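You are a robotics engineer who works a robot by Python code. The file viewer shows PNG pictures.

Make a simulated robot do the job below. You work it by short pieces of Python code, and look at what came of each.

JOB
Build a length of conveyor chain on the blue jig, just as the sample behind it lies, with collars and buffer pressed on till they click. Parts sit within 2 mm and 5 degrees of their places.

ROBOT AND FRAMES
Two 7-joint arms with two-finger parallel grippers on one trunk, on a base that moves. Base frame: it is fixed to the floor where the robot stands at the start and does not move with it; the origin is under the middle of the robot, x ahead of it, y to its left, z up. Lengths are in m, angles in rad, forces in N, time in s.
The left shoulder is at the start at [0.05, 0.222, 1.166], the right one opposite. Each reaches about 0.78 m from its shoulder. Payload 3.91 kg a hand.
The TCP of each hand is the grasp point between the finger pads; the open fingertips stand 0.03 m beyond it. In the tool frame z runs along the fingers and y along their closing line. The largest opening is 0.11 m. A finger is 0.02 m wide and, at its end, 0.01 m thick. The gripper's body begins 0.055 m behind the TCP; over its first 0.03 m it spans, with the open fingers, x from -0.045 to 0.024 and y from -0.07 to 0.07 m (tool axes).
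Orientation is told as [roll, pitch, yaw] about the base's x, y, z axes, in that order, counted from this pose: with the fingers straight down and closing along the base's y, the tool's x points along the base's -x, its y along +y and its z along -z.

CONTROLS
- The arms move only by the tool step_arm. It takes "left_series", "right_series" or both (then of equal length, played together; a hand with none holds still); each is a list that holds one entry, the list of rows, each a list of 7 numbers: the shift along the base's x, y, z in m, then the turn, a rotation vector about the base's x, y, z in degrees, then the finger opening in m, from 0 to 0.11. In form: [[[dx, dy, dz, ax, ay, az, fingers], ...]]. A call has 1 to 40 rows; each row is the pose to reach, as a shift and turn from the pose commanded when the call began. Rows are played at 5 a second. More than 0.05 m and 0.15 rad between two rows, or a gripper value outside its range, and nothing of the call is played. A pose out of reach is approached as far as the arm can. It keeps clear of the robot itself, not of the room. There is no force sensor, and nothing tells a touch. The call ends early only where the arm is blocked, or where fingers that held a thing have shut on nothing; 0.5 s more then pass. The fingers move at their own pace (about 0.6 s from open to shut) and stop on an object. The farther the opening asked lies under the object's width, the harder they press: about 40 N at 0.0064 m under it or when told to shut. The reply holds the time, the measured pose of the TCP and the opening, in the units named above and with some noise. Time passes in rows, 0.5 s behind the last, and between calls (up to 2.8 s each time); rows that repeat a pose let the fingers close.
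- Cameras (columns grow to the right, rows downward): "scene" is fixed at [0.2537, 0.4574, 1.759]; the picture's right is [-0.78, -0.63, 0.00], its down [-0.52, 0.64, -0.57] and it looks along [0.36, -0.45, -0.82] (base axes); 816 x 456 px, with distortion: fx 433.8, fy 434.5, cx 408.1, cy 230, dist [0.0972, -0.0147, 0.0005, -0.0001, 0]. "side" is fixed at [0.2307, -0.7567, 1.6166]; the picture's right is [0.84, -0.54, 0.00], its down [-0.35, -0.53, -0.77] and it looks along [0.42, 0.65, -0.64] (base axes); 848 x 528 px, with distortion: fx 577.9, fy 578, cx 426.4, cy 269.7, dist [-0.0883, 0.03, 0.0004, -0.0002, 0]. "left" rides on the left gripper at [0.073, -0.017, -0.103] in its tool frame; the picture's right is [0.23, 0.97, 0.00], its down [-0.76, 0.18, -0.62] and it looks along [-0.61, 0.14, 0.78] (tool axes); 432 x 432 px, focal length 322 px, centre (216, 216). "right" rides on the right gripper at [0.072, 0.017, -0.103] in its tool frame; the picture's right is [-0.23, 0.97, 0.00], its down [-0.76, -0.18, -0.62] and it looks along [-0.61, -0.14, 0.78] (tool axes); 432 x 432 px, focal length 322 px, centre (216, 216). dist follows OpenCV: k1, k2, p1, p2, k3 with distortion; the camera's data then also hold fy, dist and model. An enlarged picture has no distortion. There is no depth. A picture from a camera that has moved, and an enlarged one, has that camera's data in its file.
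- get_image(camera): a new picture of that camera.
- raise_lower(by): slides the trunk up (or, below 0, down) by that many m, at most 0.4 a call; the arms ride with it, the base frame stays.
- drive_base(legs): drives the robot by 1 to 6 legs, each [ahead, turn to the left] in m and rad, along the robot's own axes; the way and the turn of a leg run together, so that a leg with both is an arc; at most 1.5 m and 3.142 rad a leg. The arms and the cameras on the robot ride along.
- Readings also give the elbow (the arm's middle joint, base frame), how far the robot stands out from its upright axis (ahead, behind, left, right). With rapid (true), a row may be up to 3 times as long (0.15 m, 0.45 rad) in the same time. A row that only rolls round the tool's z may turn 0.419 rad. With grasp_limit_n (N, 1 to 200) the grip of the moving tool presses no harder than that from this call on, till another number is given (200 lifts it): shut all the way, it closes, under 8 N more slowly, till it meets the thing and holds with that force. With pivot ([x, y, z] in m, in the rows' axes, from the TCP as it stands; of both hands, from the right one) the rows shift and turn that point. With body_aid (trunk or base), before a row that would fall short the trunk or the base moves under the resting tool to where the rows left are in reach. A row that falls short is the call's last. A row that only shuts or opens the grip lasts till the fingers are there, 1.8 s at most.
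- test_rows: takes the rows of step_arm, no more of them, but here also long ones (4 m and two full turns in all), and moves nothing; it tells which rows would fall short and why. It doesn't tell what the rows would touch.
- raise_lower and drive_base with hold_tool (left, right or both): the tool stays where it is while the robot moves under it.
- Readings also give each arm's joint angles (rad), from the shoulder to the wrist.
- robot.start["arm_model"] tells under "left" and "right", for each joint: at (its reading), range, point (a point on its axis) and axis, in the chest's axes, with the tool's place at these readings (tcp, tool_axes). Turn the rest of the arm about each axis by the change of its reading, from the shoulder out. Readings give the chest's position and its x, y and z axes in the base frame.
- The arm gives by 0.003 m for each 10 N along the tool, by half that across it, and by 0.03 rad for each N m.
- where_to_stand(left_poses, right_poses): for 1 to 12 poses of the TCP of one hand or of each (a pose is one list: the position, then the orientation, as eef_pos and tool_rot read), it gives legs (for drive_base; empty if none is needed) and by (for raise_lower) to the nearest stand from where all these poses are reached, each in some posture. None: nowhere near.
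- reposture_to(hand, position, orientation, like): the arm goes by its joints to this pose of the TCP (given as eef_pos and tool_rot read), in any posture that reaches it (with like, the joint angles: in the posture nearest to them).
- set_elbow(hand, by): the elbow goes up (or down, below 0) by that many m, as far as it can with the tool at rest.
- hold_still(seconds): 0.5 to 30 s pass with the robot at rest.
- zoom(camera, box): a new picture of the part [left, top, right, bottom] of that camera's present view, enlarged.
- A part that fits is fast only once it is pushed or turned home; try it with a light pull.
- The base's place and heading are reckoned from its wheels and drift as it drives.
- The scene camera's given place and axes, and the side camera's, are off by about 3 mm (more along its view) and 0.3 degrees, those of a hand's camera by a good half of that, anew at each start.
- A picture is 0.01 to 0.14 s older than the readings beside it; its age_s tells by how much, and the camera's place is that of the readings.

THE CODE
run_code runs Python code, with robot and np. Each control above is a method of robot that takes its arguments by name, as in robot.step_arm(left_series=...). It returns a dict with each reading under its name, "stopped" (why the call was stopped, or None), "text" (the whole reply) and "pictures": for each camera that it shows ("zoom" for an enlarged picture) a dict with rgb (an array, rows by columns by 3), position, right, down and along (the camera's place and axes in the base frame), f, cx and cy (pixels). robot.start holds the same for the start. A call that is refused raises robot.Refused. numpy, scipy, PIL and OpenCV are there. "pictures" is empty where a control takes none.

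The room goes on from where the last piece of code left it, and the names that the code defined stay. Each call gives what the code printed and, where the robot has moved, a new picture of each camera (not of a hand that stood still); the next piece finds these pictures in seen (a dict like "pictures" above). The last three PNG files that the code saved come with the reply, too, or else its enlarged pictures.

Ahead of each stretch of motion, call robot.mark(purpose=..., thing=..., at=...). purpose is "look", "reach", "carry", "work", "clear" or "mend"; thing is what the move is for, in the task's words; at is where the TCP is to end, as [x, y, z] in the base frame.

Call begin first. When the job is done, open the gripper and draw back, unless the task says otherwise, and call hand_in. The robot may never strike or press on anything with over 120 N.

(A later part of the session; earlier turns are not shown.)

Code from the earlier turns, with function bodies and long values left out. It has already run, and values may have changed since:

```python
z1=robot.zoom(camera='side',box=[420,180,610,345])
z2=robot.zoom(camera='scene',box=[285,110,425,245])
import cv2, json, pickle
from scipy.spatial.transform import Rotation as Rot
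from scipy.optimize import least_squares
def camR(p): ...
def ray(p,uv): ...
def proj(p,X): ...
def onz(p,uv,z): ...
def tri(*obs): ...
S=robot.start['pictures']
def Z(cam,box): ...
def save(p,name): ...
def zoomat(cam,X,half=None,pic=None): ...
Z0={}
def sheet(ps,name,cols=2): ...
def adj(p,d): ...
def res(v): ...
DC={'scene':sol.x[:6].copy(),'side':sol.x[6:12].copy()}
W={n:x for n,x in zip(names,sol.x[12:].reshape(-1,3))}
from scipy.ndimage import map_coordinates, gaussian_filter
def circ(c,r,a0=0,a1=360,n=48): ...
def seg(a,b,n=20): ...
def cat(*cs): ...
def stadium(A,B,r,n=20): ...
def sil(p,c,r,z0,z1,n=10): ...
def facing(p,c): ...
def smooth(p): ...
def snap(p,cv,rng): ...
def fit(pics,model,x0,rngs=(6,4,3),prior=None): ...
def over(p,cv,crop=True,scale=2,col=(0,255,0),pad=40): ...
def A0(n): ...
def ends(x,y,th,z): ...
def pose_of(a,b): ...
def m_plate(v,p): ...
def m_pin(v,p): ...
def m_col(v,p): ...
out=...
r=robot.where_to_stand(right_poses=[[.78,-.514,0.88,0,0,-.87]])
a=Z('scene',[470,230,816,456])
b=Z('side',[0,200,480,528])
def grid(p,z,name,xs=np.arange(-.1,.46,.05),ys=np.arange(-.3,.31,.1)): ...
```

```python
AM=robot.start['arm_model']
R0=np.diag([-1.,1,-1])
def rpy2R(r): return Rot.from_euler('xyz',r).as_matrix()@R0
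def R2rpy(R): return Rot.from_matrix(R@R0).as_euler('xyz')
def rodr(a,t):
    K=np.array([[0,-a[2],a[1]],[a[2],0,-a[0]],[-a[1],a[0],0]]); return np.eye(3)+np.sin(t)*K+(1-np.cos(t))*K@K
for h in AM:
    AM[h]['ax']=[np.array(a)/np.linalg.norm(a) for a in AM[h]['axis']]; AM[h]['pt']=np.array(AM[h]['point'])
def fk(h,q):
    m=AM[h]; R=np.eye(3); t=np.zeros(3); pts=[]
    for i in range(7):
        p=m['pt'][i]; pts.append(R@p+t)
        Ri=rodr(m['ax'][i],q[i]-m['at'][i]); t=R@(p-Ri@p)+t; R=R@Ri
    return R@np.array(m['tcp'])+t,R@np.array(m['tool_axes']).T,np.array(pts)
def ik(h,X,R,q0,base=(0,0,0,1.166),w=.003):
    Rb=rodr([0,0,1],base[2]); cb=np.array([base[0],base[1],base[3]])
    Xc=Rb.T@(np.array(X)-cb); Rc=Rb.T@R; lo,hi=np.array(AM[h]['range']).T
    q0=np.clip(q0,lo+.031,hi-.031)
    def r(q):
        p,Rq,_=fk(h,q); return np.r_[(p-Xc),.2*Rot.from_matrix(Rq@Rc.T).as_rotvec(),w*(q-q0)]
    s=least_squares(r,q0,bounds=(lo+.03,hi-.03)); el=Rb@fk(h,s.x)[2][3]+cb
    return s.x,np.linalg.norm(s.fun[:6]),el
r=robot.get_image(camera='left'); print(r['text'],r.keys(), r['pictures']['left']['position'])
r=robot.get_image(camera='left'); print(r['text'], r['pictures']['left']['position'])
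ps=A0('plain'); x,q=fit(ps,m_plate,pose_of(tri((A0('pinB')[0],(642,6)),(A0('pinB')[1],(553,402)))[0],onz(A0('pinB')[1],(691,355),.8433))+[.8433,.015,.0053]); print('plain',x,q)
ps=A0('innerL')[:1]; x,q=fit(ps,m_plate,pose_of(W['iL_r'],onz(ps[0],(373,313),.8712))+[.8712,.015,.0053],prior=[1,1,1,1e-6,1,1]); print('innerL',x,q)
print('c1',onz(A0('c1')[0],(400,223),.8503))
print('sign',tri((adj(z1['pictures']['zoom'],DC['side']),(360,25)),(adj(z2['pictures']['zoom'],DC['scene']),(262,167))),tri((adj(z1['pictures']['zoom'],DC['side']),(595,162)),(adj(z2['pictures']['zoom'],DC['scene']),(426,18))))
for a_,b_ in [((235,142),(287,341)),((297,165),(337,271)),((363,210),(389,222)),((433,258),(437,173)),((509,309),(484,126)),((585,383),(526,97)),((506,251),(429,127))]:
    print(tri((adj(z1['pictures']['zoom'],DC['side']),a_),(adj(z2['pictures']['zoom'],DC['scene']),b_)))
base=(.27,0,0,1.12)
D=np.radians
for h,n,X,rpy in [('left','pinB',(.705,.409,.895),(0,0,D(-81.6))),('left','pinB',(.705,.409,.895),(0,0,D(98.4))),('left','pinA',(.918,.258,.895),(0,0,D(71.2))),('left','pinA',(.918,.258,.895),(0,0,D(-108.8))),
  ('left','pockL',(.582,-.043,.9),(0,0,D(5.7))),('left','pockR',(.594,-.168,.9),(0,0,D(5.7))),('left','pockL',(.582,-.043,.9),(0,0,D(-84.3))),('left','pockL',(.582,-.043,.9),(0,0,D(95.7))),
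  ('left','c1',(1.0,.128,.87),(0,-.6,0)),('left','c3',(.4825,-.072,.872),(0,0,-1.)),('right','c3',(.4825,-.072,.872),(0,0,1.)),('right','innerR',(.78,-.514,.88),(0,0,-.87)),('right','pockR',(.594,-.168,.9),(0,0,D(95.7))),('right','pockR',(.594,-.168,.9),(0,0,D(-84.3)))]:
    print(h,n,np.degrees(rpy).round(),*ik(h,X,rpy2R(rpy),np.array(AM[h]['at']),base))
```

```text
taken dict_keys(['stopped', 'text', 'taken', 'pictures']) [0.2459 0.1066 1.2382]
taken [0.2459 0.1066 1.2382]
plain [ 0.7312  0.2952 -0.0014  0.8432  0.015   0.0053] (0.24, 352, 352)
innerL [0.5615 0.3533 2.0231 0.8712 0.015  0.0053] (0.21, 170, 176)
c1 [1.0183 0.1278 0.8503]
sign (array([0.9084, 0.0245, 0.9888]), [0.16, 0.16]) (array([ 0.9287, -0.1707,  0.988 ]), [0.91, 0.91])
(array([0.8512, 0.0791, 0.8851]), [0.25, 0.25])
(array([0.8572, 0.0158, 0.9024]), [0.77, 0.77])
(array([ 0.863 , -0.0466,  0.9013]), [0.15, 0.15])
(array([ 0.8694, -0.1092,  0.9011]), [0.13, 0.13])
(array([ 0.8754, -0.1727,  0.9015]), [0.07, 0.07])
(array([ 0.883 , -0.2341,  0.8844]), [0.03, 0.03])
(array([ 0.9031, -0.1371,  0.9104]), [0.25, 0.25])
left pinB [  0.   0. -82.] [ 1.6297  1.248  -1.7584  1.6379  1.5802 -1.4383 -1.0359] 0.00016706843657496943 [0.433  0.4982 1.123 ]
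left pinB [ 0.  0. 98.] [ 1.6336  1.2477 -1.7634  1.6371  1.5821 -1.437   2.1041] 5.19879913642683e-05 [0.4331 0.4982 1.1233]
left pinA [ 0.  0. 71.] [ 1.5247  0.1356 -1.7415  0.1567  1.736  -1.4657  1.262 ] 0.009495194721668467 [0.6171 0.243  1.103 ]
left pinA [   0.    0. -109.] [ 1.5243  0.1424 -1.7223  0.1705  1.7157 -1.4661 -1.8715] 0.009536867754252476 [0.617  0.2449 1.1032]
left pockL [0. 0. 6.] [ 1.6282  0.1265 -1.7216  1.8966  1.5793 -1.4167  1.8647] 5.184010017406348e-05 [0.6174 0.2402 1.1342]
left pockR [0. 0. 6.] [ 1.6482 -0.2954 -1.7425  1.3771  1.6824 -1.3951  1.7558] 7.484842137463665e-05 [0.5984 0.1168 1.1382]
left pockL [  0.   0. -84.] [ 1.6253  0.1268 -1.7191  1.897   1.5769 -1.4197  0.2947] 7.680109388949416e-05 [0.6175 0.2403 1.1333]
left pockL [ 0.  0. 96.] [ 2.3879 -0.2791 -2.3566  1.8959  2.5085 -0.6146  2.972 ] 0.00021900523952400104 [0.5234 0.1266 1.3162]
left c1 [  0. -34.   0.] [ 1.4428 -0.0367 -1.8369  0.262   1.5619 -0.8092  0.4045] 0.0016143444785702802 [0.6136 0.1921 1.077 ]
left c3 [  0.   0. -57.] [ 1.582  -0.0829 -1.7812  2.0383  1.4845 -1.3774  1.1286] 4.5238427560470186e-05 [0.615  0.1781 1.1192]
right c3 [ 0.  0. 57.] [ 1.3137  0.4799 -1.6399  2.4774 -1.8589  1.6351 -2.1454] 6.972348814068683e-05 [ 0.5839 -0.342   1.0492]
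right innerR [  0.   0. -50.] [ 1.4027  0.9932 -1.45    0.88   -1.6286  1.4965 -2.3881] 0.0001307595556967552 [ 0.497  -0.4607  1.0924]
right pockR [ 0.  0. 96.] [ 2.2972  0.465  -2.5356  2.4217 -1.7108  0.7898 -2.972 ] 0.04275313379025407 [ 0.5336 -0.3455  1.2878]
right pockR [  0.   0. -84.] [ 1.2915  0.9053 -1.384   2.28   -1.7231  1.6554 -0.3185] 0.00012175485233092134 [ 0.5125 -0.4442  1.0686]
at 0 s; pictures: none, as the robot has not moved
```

```python
def toolpose(r,h): return np.array(r[h+'_eef_pos']),rpy2R(r[h+'_tool_rot'])
HS={}; out=[]
for h in ['left','right']:
    P,R=toolpose(robot.start,h)
    print(h,R.T@(S[h]['position']-P),(R.T@camR(S[h])).T)
    for s in [-1,1]:
        p=zoomat(h,P+R@np.array([0,s*.058,.02]),half=54); HS[h,s]=p
        cv=cat(*[seg(P+R@np.array(a_),P+R@np.array(b_)) for a_,b_ in [((-.01,s*.055,.03),(.01,s*.055,.03)),((-.01,s*.055,.03),(-.01,s*.055,0)),((.01,s*.055,.03),(.01,s*.055,0)),((.01,s*.055,.03),(.01,s*.065,.03))]])
        out.append(over(p,cv,crop=False,scale=2))
print(p['rgb'].shape,p['f'])
sheet(out,'f.png')
HS['left','jig']=zoomat('left',W['pegL']-[0,0.01,.02],half=54); HS['right','jig']=zoomat('right',W['pegR']-[0,-0.01,.02],half=54)
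sheet([over(HS[h,'jig'],np.array(list(W.values())),crop=False) for h in ['left','right']],'j.png')
```

```text
left [ 0.0726 -0.0169 -0.1049] [[ 0.2276  0.9738  0.0024]
 [-0.7628  0.1798 -0.6212]
 [-0.6053  0.1395  0.7837]]
right [ 0.0721  0.0159 -0.1046] [[-0.228   0.9737 -0.0027]
 [-0.7599 -0.1797 -0.6248]
 [-0.6088 -0.1404  0.7808]]
(432, 432, 3) 1288.5
at 0 s; pictures: f.png, j.png
```

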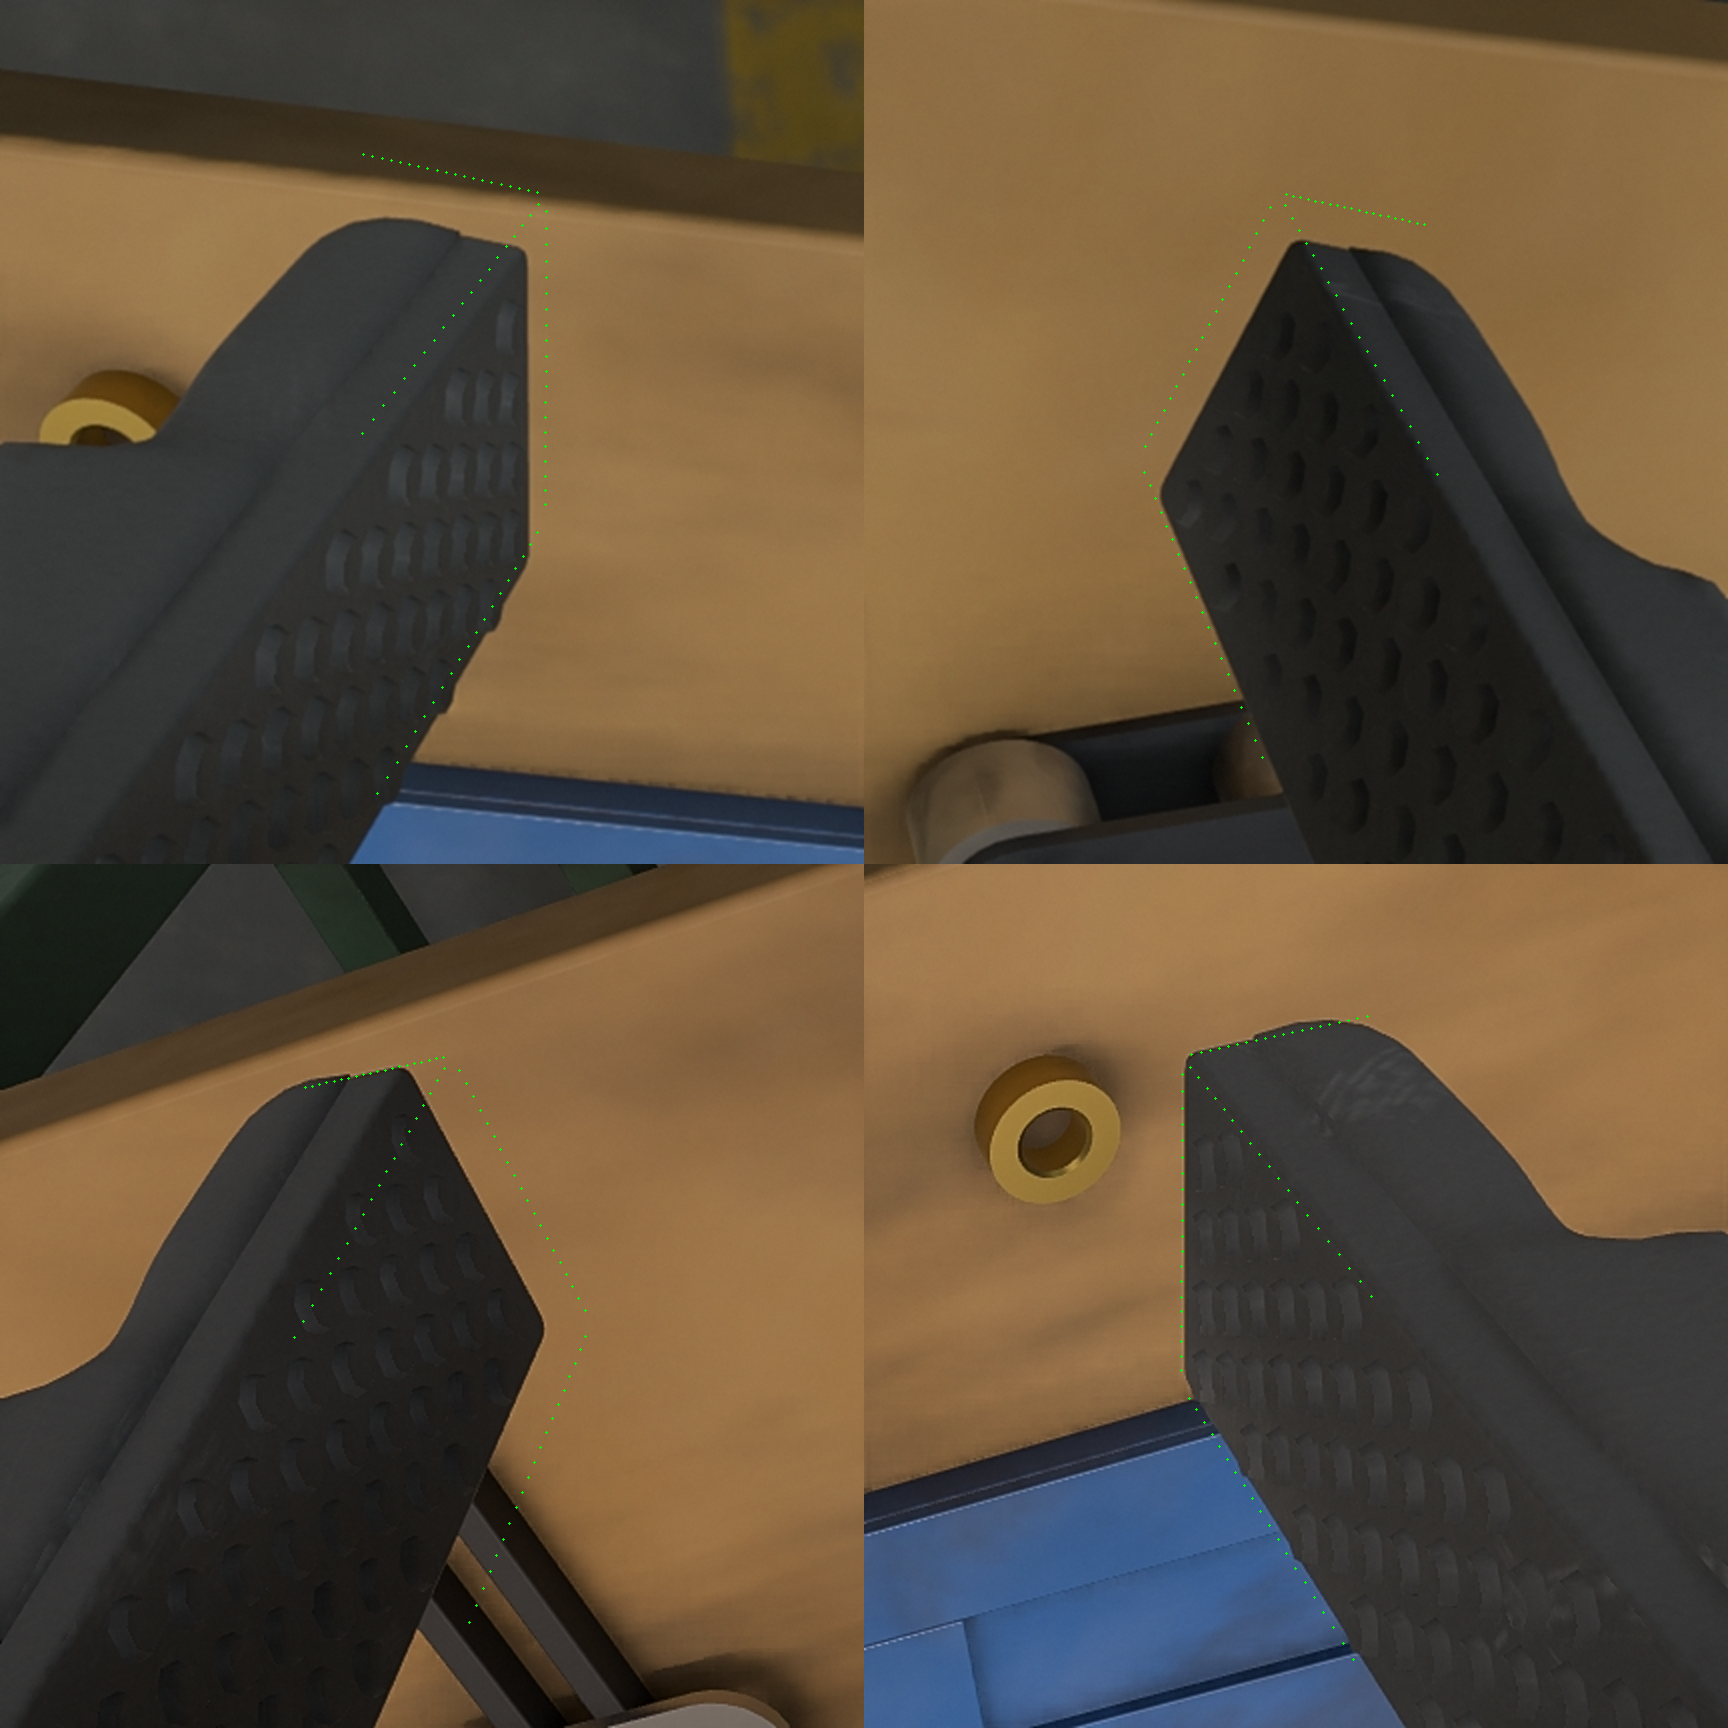

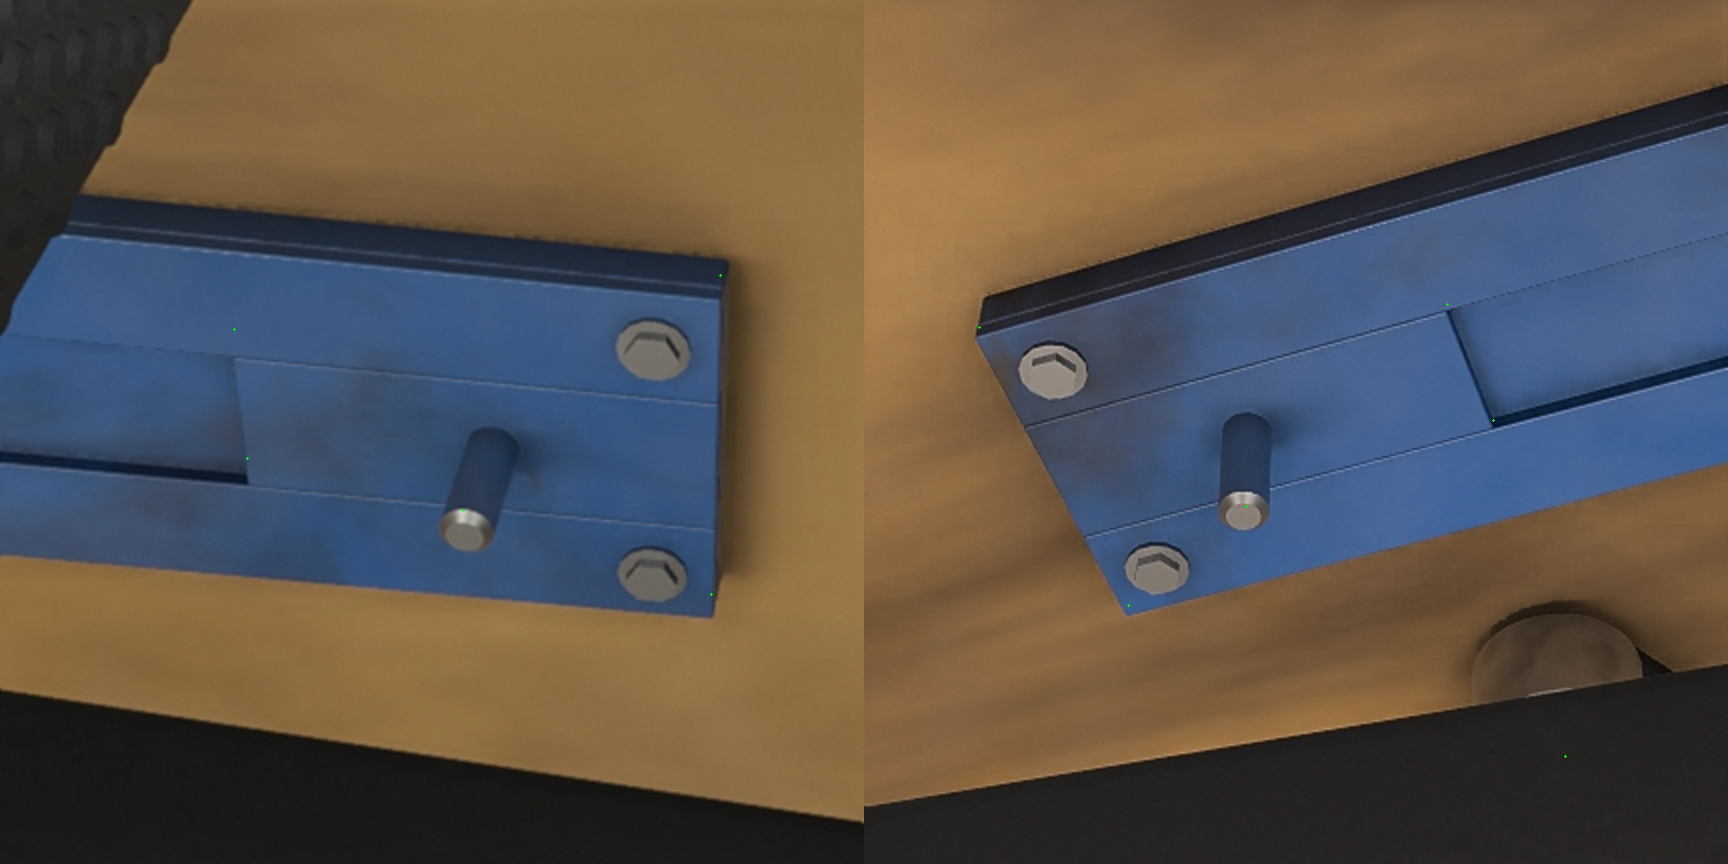

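```python
NOM={}
for h in ['left','right']:
    P=np.array(AM[h]['tcp'])+[0,0,1.166]; R=np.array(AM[h]['tool_axes']).T
    NOM[h]=(R.T@(S[h]['position']-P),Rot.from_matrix(R.T@camR(S[h])).as_matrix())
def withpose(p,pos,R):
    smooth(p); q=dict(p); q['position']=np.array(pos); q['right'],q['down'],q['along']=R.T; return q
def intool(p,h,d):
    return withpose(p,NOM[h][0]+d[:3],Rot.from_rotvec(d[3:6]).as_matrix()@NOM[h][1])
FC={('left',-1):[(263.3,124.8),(264.3,280.8)],('left',1):[(215.3,118.8),(146.8,246.8)],('right',-1):[(204.8,100.8),(273.3,231.8)],('right',1):[(159.8+1,94.8),(159.8,256.8)]}
JP={'left':{'jLn':(721,299),'jLf':(712,618),'pLn':(234,358),'pLf':(248,485),'pegL':(465,535)},'right':{'jRn':(977-864,336),'jRf':(1127-864,616),'pRn':(1447-864,311),'pRf':(1493-864,428),'pegR':(1244-864,515)}}
def rs(v):
    r=[]; e,w=v[12:14]; T=v[14:20]; Rw=Rot.from_rotvec(T[3:]).as_matrix(); c0=np.array([.65,0,.84])
    for k,h in enumerate(['left','right']):
        d=v[6*k:6*k+6]
        for s in [-1,1]:
            r+=list((proj(intool(HS[h,s],h,d),np.array([[w,s*(.055+e),.03],[-w,s*(.055+e),.03]]))-FC[h,s]).ravel()/1.)
        P=np.array(AM[h]['tcp'])+[0,0,1.166]; R=np.array(AM[h]['tool_axes']).T
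        for n,uv in JP[h].items():
            X=Rw@(W[n]-c0)+c0+T[:3]
            r+=list((proj(intool(HS[h,'jig'],h,d),R.T@(X-P))[0]-(np.array(uv)/2-.25))/1.5)
        r+=list(d/np.array([.0015]*3+[.002]*3))
    r+=[(e-.0003)/.0004]+list(T/np.array([.003]*3+[.0005,.0005,.003]))
    return np.array(r)
s=least_squares(rs,np.r_[np.zeros(13),.011,np.zeros(6)],x_scale=1e-3); print(s.x[:6],s.x[6:12],s.x[12:14],s.x[14:],s.fun.round(1))
HE={'left':s.x[:6].copy(),'right':s.x[6:12].copy()}
```

```text
[ 0.002  -0.0004  0.0017 -0.0021  0.0009  0.0033] [-0.0018  0.0006  0.0017 -0.001   0.0003  0.0015] [0.0008 0.0097] [ 0.0012  0.0005  0.001  -0.     -0.      0.001 ] [ 0.3 -0.8 -0.1 -0.1 -0.4  0.7  0.2  0.2 -0.2  0.5  0.4 -0.3  0.1 -0.5 -0.  -0.4 -0.1  0.6  1.3 -0.3  1.1 -1.1  0.4  1.6 -0.7 -0.1  0.9 -0.5 -0.4
  0.5  0.5  0.1 -0.3 -0.1 -0.1 -0.5 -0.2  0.2  0.  -0.   0.3  0.3 -1.2  0.4  1.1 -0.5  0.2  0.8  1.2  0.4  0.2  0.3 -0.  -0.   0.3]
at 0 s; pictures: none, as the robot has not moved
```

```python
def xz(ua,ub):
    o1,d1=ray(a,ua); o2,d2=ray(b,ub)
    t=np.linalg.solve(np.array([d1[[0,2]],-d2[[0,2]]]).T,(o2-o1)[[0,2]]); return o1+t[0]*d1,o2+t[1]*d2
print('knee',xz((297,341),(311,458)))
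print('hole1',xz((361,338),(246,430)),'hole2',xz((397,342),(207,417)))
print('strut end',tri((a,(352,372)),(b,(255,493))),'strut cyl',tri((a,(397,372)),(b,(202,470))))
for uv in [(220,420),(380,410)]: print([onz(a,uv,z) for z in (.1,.5)])
```

```text
knee (array([0.1489, 0.0451, 0.7503]), array([ 0.1489, -0.1325,  0.7503]))
hole1 (array([0.1991, 0.2984, 1.4096]), array([ 0.1991, -0.5907,  1.4096])) hole2 (array([-0.218 , -0.7354, -0.7481]), array([-0.218 ,  1.2471, -0.7481]))
strut end (array([ 0.0644, -0.0284,  0.5933]), [2.01, 2.01]) strut cyl (array([ 0.0357, -0.0268,  0.6755]), [0.14, 0.14])
[array([ 0.1217, -0.0204,  0.1   ]), array([0.1536, 0.0948, 0.5   ])]
[array([-0.0834, -0.2074,  0.1   ]), array([-0.0021, -0.0471,  0.5   ])]
at 0 s; pictures: none, as the robot has not moved
```

```python
robot.mark(purpose='reach',thing='pin link',at=[.705,.409,.897])
r=robot.drive_base(legs=[[0.295,-0.04]]); print(r['text'])
LAST=r
```

```text
time_s: 2.3
left_eef_pos: [0.6148, 0.1058, 1.1351]
left_tool_rot: [0.002, 0.0, -0.04]
left_opening: 0.1099
left_joint angles: [1.979, 0.712, -1.433, 2.1, 2.049, -1.752, 1.454]
left_elbow: [0.5793, 0.3826, 1.2631]
right_eef_pos: [0.6421, -0.2065, 1.1541]
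right_tool_rot: [-0.001, 0.001, -0.041]
right_opening: 0.1099
right_joint angles: [1.761, 0.813, -1.162, 1.969, -1.21, 2.011, -1.876]
right_elbow: [0.5358, -0.4437, 1.2151]
trunk travel left (down, up): [-0.408, 0.075]
robot x, y, heading: [0.2895, -0.0057, -0.036]
stands out: [0.403, 0.293, 0.463, 0.494]
chest position: [0.2925, -0.0066, 1.165]
chest axes: [[0.9992, -0.0395, -0.0002], [0.0395, 0.9992, 0.0], [0.0002, 0.0, 1.0]]
at 2 s; pictures: scene, right, left, side
```

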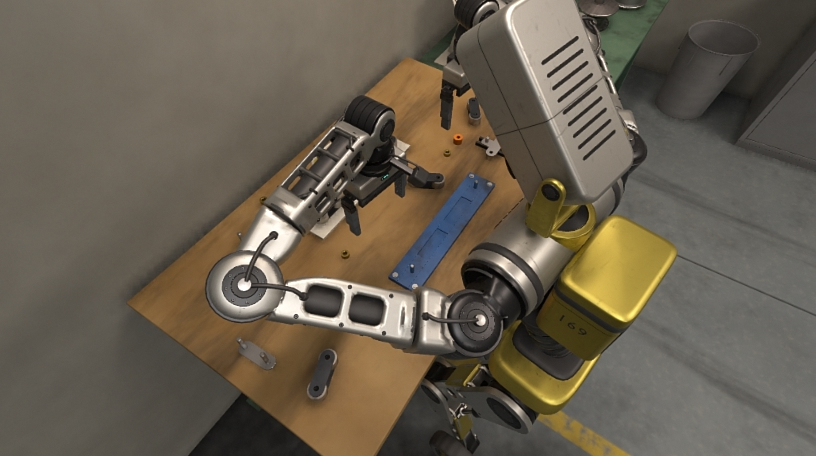

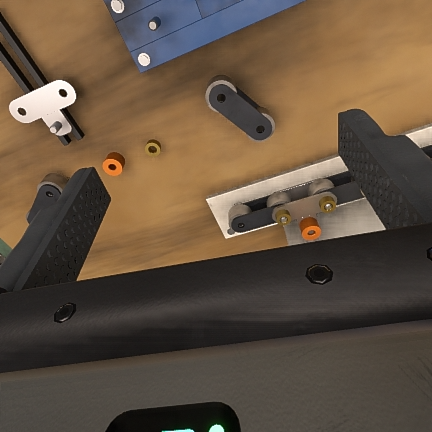

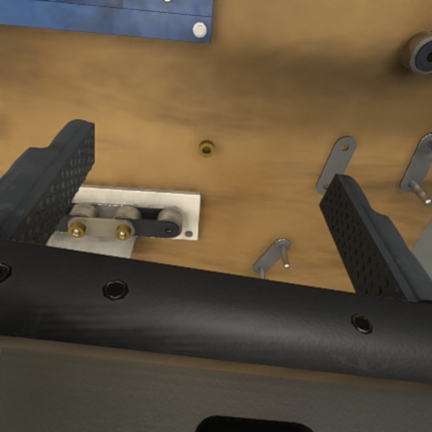

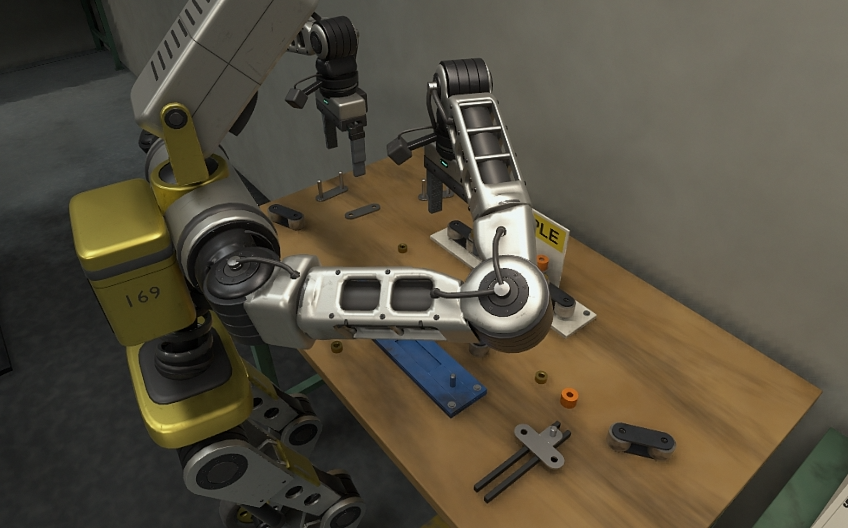

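```python
ZT=.8393
OBJ={'innerM':['inner',.7213,-.1962,.630,.8712],'innerR':['inner',.7816,-.5142,-.8727,.8712],'innerL':['inner',.5615,.3533,2.0231,.8712],
 'tab':['plate',.6458,-.4314,-1.4712,.8555],'plain':['plate',.7312,.2952,-.0014,.8432],
 'pinA':['pin',.9183,.2578,-.3287,.8431],'pinB':['pin',.7048,.4093,.1467,.8431],
 'c1':['col',1.0183,.1278,0,.8503],'c2':['col',.7339,.114,0,.8503],'c3':['col',.4825,-.0718,0,.8504],'c4':['col',.7452,-.3263,0,.8503],'buffer':['buf',.7512,-.388,0,.8592]}
def rect(c,u,n,a,b):
    k=[c+u*a+n*b,c-u*a+n*b,c-u*a-n*b,c+u*a-n*b]
    return cat(*[seg(k[i],k[(i+1)%4],max(8,int(np.linalg.norm(k[i]-k[(i+1)%4])/.003))) for i in range(4)])
def curves(kind,x,y,th,z,p):
    c=np.array([x,y,z])
    if kind in('inner','plate'): return m_plate([x,y,th,z,.015,.0053],p)
    if kind=='pin': return m_pin([x,y,th,z,.0149,.005,z+.049,.0035],p)
    if kind=='col': return m_col(np.array([x,y,z,.0105,.006,z-.011]),p)
    if kind=='buf':
        f=facing(p,c); return cat(circ(c,.0135),circ(c-[0,0,.02],.0135,f-60,f+60,20))
    if kind=='jig':
        u=np.array([np.cos(th),np.sin(th),0]); n=np.array([-u[1],u[0],0]); cs=[rect(c,u,n,JD[0],JD[1]),rect(c+u*.063,u,n,JD[2],JD[3]),rect(c-u*.063,u,n,JD[2],JD[3])]
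        for s in(-1,1):
            q=c+s*u*.1575; cs+=[circ(q+[0,0,JD[4]],.0035,n=20),sil(p,q,.005,z+.003,z+.022)]
        return cat(*cs)
JD=[.2,.0395,.047,.0155,.0264]
def m_jig(v,p):
    JD[:]=v[4:9]; return curves('jig',*v[:4],p)
ps=sum([A0(n) for n in ['pegL','pegR','pockL','pockR']],[])
x,q=fit(ps,m_jig,pose_of(W['pegR'],W['pegL'])+[.8526]+JD); print('jig',x,q); JD[:]=x[4:9]; OBJ['jig']=['jig',*x[:4]]
ODO=np.zeros(4)  # W = Rz(yaw)(odo-c0)+c0+t
C0=np.array([.65,-.1,.84])
def o2w(P,R,O=None):
    O=ODO if O is None else O; Rz=rodr([0,0,1],O[3]); return Rz@(P-C0)+C0+O[:3],Rz@R
def w2o(P,R):
    Rz=rodr([0,0,1],ODO[3]); return Rz.T@(P-C0-ODO[:3])+C0,Rz.T@R
def pictool(p,h):
    R=camR(p)@NOM[h][1].T; return np.array(p['position'])-R@NOM[h][0],R
def handpic(p,h,P,R,d=None):
    d=HE[h] if d is None else d
    return withpose(p,P+R@(NOM[h][0]+d[:3]),R@Rot.from_rotvec(d[3:6]).as_matrix()@NOM[h][1])
for h in ['left','right']:
    P,R=pictool(seen[h],h); print(h,P,R2rpy(R),LAST[h+'_eef_pos'], pictool(LAST['pictures'][h],h)[0] if h in LAST['pictures'] else None)
ODO[:]=[-.0012,-.0005,-.001,0]
out=[]
for h in ['left','right']:
    p=handpic(seen[h],h,*o2w(*pictool(seen[h],h)))
    out.append(over(p,cat(*[curves(*o,p) for o in OBJ.values()])[0][::2],crop=False))
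sheet(out,'o.png')
```

```text
Traceback (most recent call last):
  File "code15", line 26, in <module>
    x,q=fit(ps,m_jig,pose_of(W['pegR'],W['pegL'])+[.8526]+JD); print('jig',x,q); JD[:]=x[4:9]; OBJ['jig']=['jig',*x[:4]]
        ~~~^^^^^^^^^^^^^^^^^^^^^^^^^^^^^^^^^^^^^^^^^^^^^^^^^^
  File "code7", line 45, in fit
    s=least_squares(r,x,loss='cauchy',f_scale=.7,x_scale=1e-3); x=s.x
  File "code7", line 42, in r
    o=[((proj(p,model(v,p)[0])-e)*nr).sum(1)*w for p,(e,nr,w) in zip(pics,sn)]
         ~~~~~~~~~~~~~~~~~~~~~^~
ValueError: operands could not be broadcast together with shapes (616,2) (562,2)
at 2 s; pictures: none, as the robot has not moved
```

```python
def rect(c,u,n,a,b):
    k=[c+u*a+n*b,c-u*a+n*b,c-u*a-n*b,c+u*a-n*b]; ns=[130,26] if a>.1 else [40,16]
    return cat(*[seg(k[i],k[(i+1)%4],ns[i%2]) for i in range(4)])
JD=[.2,.0395,.047,.0155,.0264]
x,q=fit(ps,m_jig,pose_of(W['pegR'],W['pegL'])+[.8526]+JD); print('jig',x,q); JD[:]=x[4:9]; OBJ['jig']=['jig',*x[:4]]
ODO=np.zeros(4)  # W = Rz(yaw)(odo-c0)+c0+t
C0=np.array([.65,-.1,.84])
def o2w(P,R,O=None):
    O=ODO if O is None else O; Rz=rodr([0,0,1],O[3]); return Rz@(P-C0)+C0+O[:3],Rz@R
def w2o(P,R):
    Rz=rodr([0,0,1],ODO[3]); return Rz.T@(P-C0-ODO[:3])+C0,Rz.T@R
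def pictool(p,h):
    R=camR(p)@NOM[h][1].T; return np.array(p['position'])-R@NOM[h][0],R
def handpic(p,h,P,R,d=None):
    d=HE[h] if d is None else d
    return withpose(p,P+R@(NOM[h][0]+d[:3]),R@Rot.from_rotvec(d[3:6]).as_matrix()@NOM[h][1])
for h in ['left','right']:
    P,R=pictool(seen[h],h); print(h,P,R2rpy(R),LAST[h+'_eef_pos'], pictool(LAST['pictures'][h],h)[0] if h in LAST['pictures'] else None)
ODO[:]=[-.0012,-.0005,-.001,0]
out=[]
for h in ['left','right']:
    p=handpic(seen[h],h,*o2w(*pictool(seen[h],h)))
    out.append(over(p,cat(*[curves(*o,p) for o in OBJ.values()])[0][::2],crop=False))
sheet(out,'o.png')
```

```text
jig [ 0.5882 -0.1056  1.6704  0.8529  0.1998  0.0399  0.0475  0.016   0.0266] (0.49, 2767, 4928)
left [0.6148 0.1051 1.133 ] [ 0.0017  0.0013 -0.0399] [0.6148, 0.1058, 1.1351] None
right [ 0.643  -0.2062  1.1527] [-0.0003  0.0028 -0.0383] [0.6421, -0.2065, 1.1541] None
at 2 s; pictures: o.png
```

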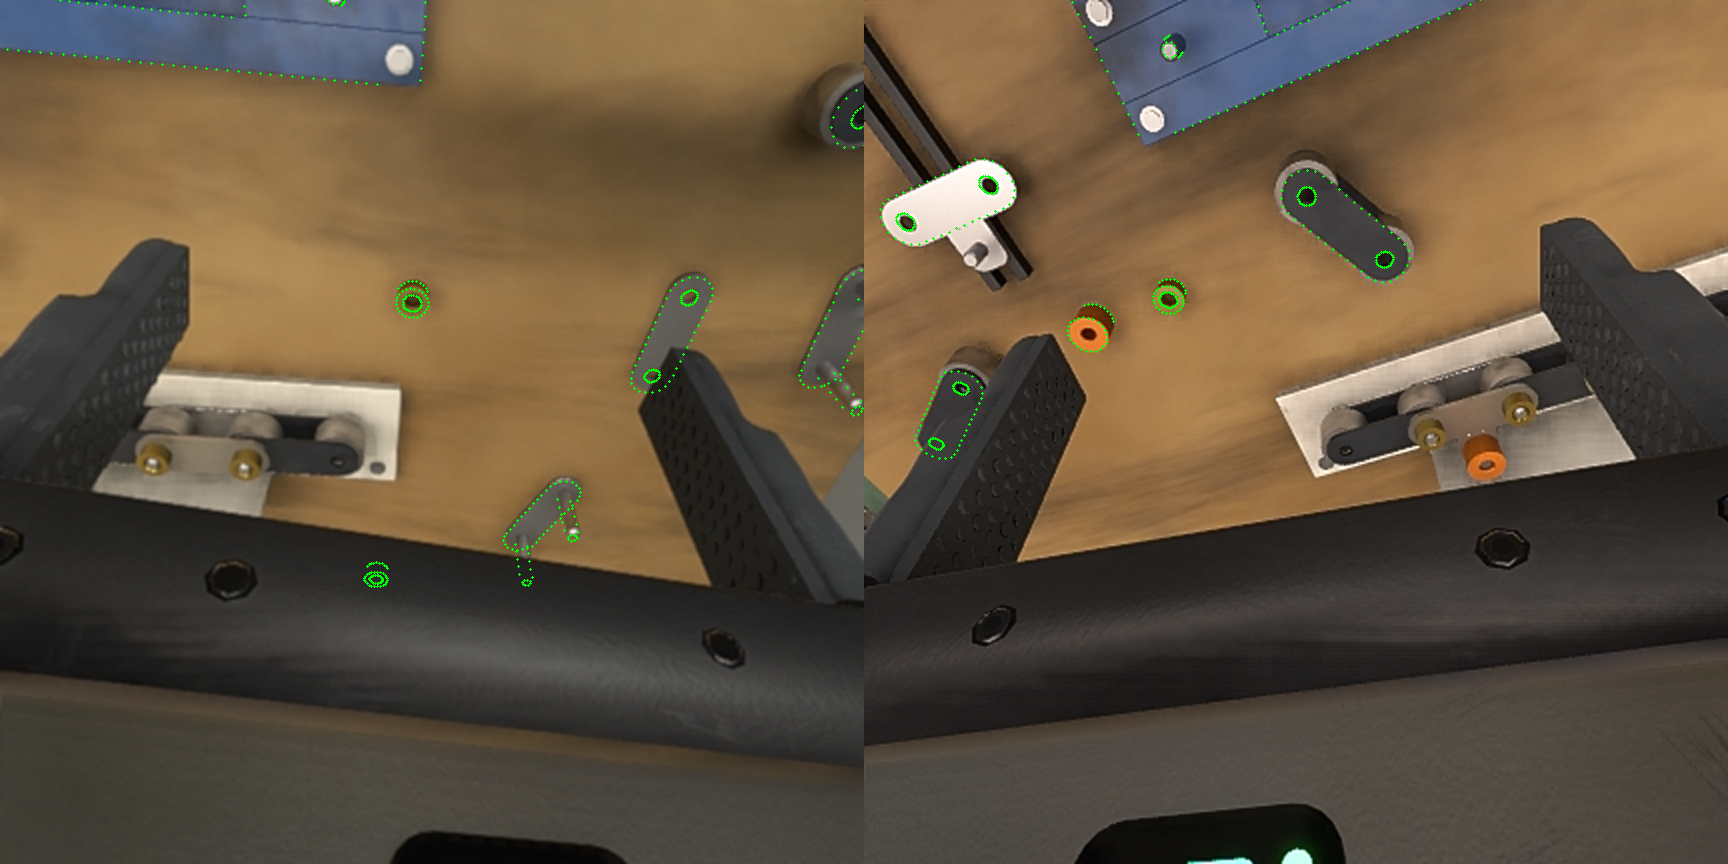

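```python
def hit_box(o,X,box):
    c,R,lo,hi=box; o_=R.T@(o-c); D_=(X-o)@R; D_=np.where(np.abs(D_)<1e-12,1e-12,D_)
    t1=(np.array(lo)-o_)/D_; t2=(np.array(hi)-o_)/D_
    tn=np.minimum(t1,t2).max(1); tf=np.maximum(t1,t2).min(1); return (tn<tf)&(tf>0)&(tn<1)
def gripboxes(P,R,g):
    b=[(P,R,[-.05,-.1,-.09],[.026,.1,-.053])]
    for s in(-1,1):
        for y1,z0,z1,w in[(.013,-.06,.031,.0115),(.03,-.06,.004,.0125)]:
            ys=sorted([s*(g/2-.001),s*(g/2+y1)]); b.append((P,R,[-w,ys[0],z0],[w,ys[1],z1]))
    return b
def objboxes(o,m=.001):
    k,x,y,th,z=o; c=np.array([x,y,z]); R=rodr([0,0,1],th)
    if k=='inner': return [(c,R,[-.051,-.02,-.032],[.051,.02,m])]
    if k=='plate': return [(c,R,[-.047,-.0155,-.0045],[.047,.0155,m])]
    if k=='pin': return [(c,R,[-.047,-.0155,-.0045],[.047,.0155,.0005])]+[(c,R,[s*.0315-.0055,-.0055,0],[s*.0315+.0055,.0055,.05]) for s in(-1,1)]
    if k=='col': return [(c,R,[-.011,-.011,-.011],[.011,.011,m])]
    if k=='buf': return [(c,R,[-.014,-.014,-.02],[.014,.014,m])]
    return []
def visible(p,X,boxes):
    uv=proj(p,X); H,Wd=p['rgb'].shape[:2]
    ok=(uv[:,0]>3)&(uv[:,0]<Wd-4)&(uv[:,1]>3)&(uv[:,1]<H-4)&((X-p['position'])@p['along']>0)
    for b_ in boxes: ok&=~hit_box(p['position'],X,b_)
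    return ok
def mosaic(h,k=3,rows=2):
    s=432//k; tiles=[[Z(h,[i*s,j*s,(i+1)*s,(j+1)*s]) for i in range(k)] for j in range(rows)]
    return [t for row in tiles for t in row]
def locate(h,pics,names,g,P0=None,R0_=None,extra=[],sp=.003,sr=.003,rngs=(14,8,4,3),show='o.png'):
    if P0 is None: P0,R0_=o2w(*pictool(pics[0],h))
    x=np.zeros(6); pose=lambda v:(P0+v[:3],Rot.from_rotvec(v[3:]).as_matrix()@R0_)
    for rng in rngs:
        dat=[]
        for p in pics:
            q=handpic(p,h,*pose(x)); cs=[]
            for n in names:
                X,T=curves(*OBJ[n],q); ok=visible(q,X,gripboxes(*pose(x),g)+extra+sum([objboxes(o) for m,o in OBJ.items() if m!=n],[])); cs.append((X[ok],T[ok]))
            cv=cat(*cs)
            if len(cv[0])>3: dat.append((p,cv[0],*snap(q,cv,rng)))
        def r(v):
            PR=pose(v); return np.concatenate([((proj(handpic(p,h,*PR),X)-e)*nr).sum(1)*w for p,X,e,nr,w in dat]+[2*v/np.array([sp]*3+[sr]*3)])
        def rob(v):
            f=r(v); c=max(rng/5,.7); f[:-6]=np.sign(f[:-6])*c*np.sqrt(np.log1p((f[:-6]/c)**2)); return f
        x=least_squares(rob,x,x_scale=1e-3).x
    f=r(x)[:-6]; w=np.concatenate([d[4] for d in dat])
    print(h,'located: d(mm,mrad)',(x*1000).round(1),'med px',np.median(np.abs(f[w>0]/w[w>0])).round(2),'n',(w>0).sum())
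    if show: sheet([over(handpic(d[0],h,*pose(x)),d[1],crop=False,scale=1.5) for d in dat],show,min(3,len(dat)))
    return pose(x)
for h,ns in [('left',['jig','c2','plain','pinA','pinB','innerL']),('right',['jig','tab','innerM','innerR','c4','buffer'])]:
    pics=mosaic(h); print([(p['cx'],p['cy'],p['f']) for p in pics[:2]]); P,R=locate(h,pics,ns,.11,rngs=(8,4,3),show=h+'.png'); print(P,R2rpy(R),LAST[h+'_eef_pos'],LAST[h+'_tool_rot'])
```

```text
[(648.0, 648.0, 966.4), (216.0, 648.0, 966.4)]
left located: d(mm,mrad) [ 0.  -0.6  0.9  0.  -2.2 -3.7] med px 0.26 n 499
[0.6136 0.104  1.1329] [ 0.0019 -0.0009 -0.0437] [0.6148, 0.1058, 1.1351] [0.002, 0.0, -0.04]
[(648.0, 648.0, 966.4), (216.0, 648.0, 966.4)]
right located: d(mm,mrad) [-0.6  0.   1.6  0.3  0.1 -4.7] med px 0.25 n 719
[ 0.6412 -0.2067  1.1533] [-0.     0.003 -0.043] [0.6421, -0.2065, 1.1541] [-0.001, 0.001, -0.041]
at 2 s; pictures: left.png, right.png
```

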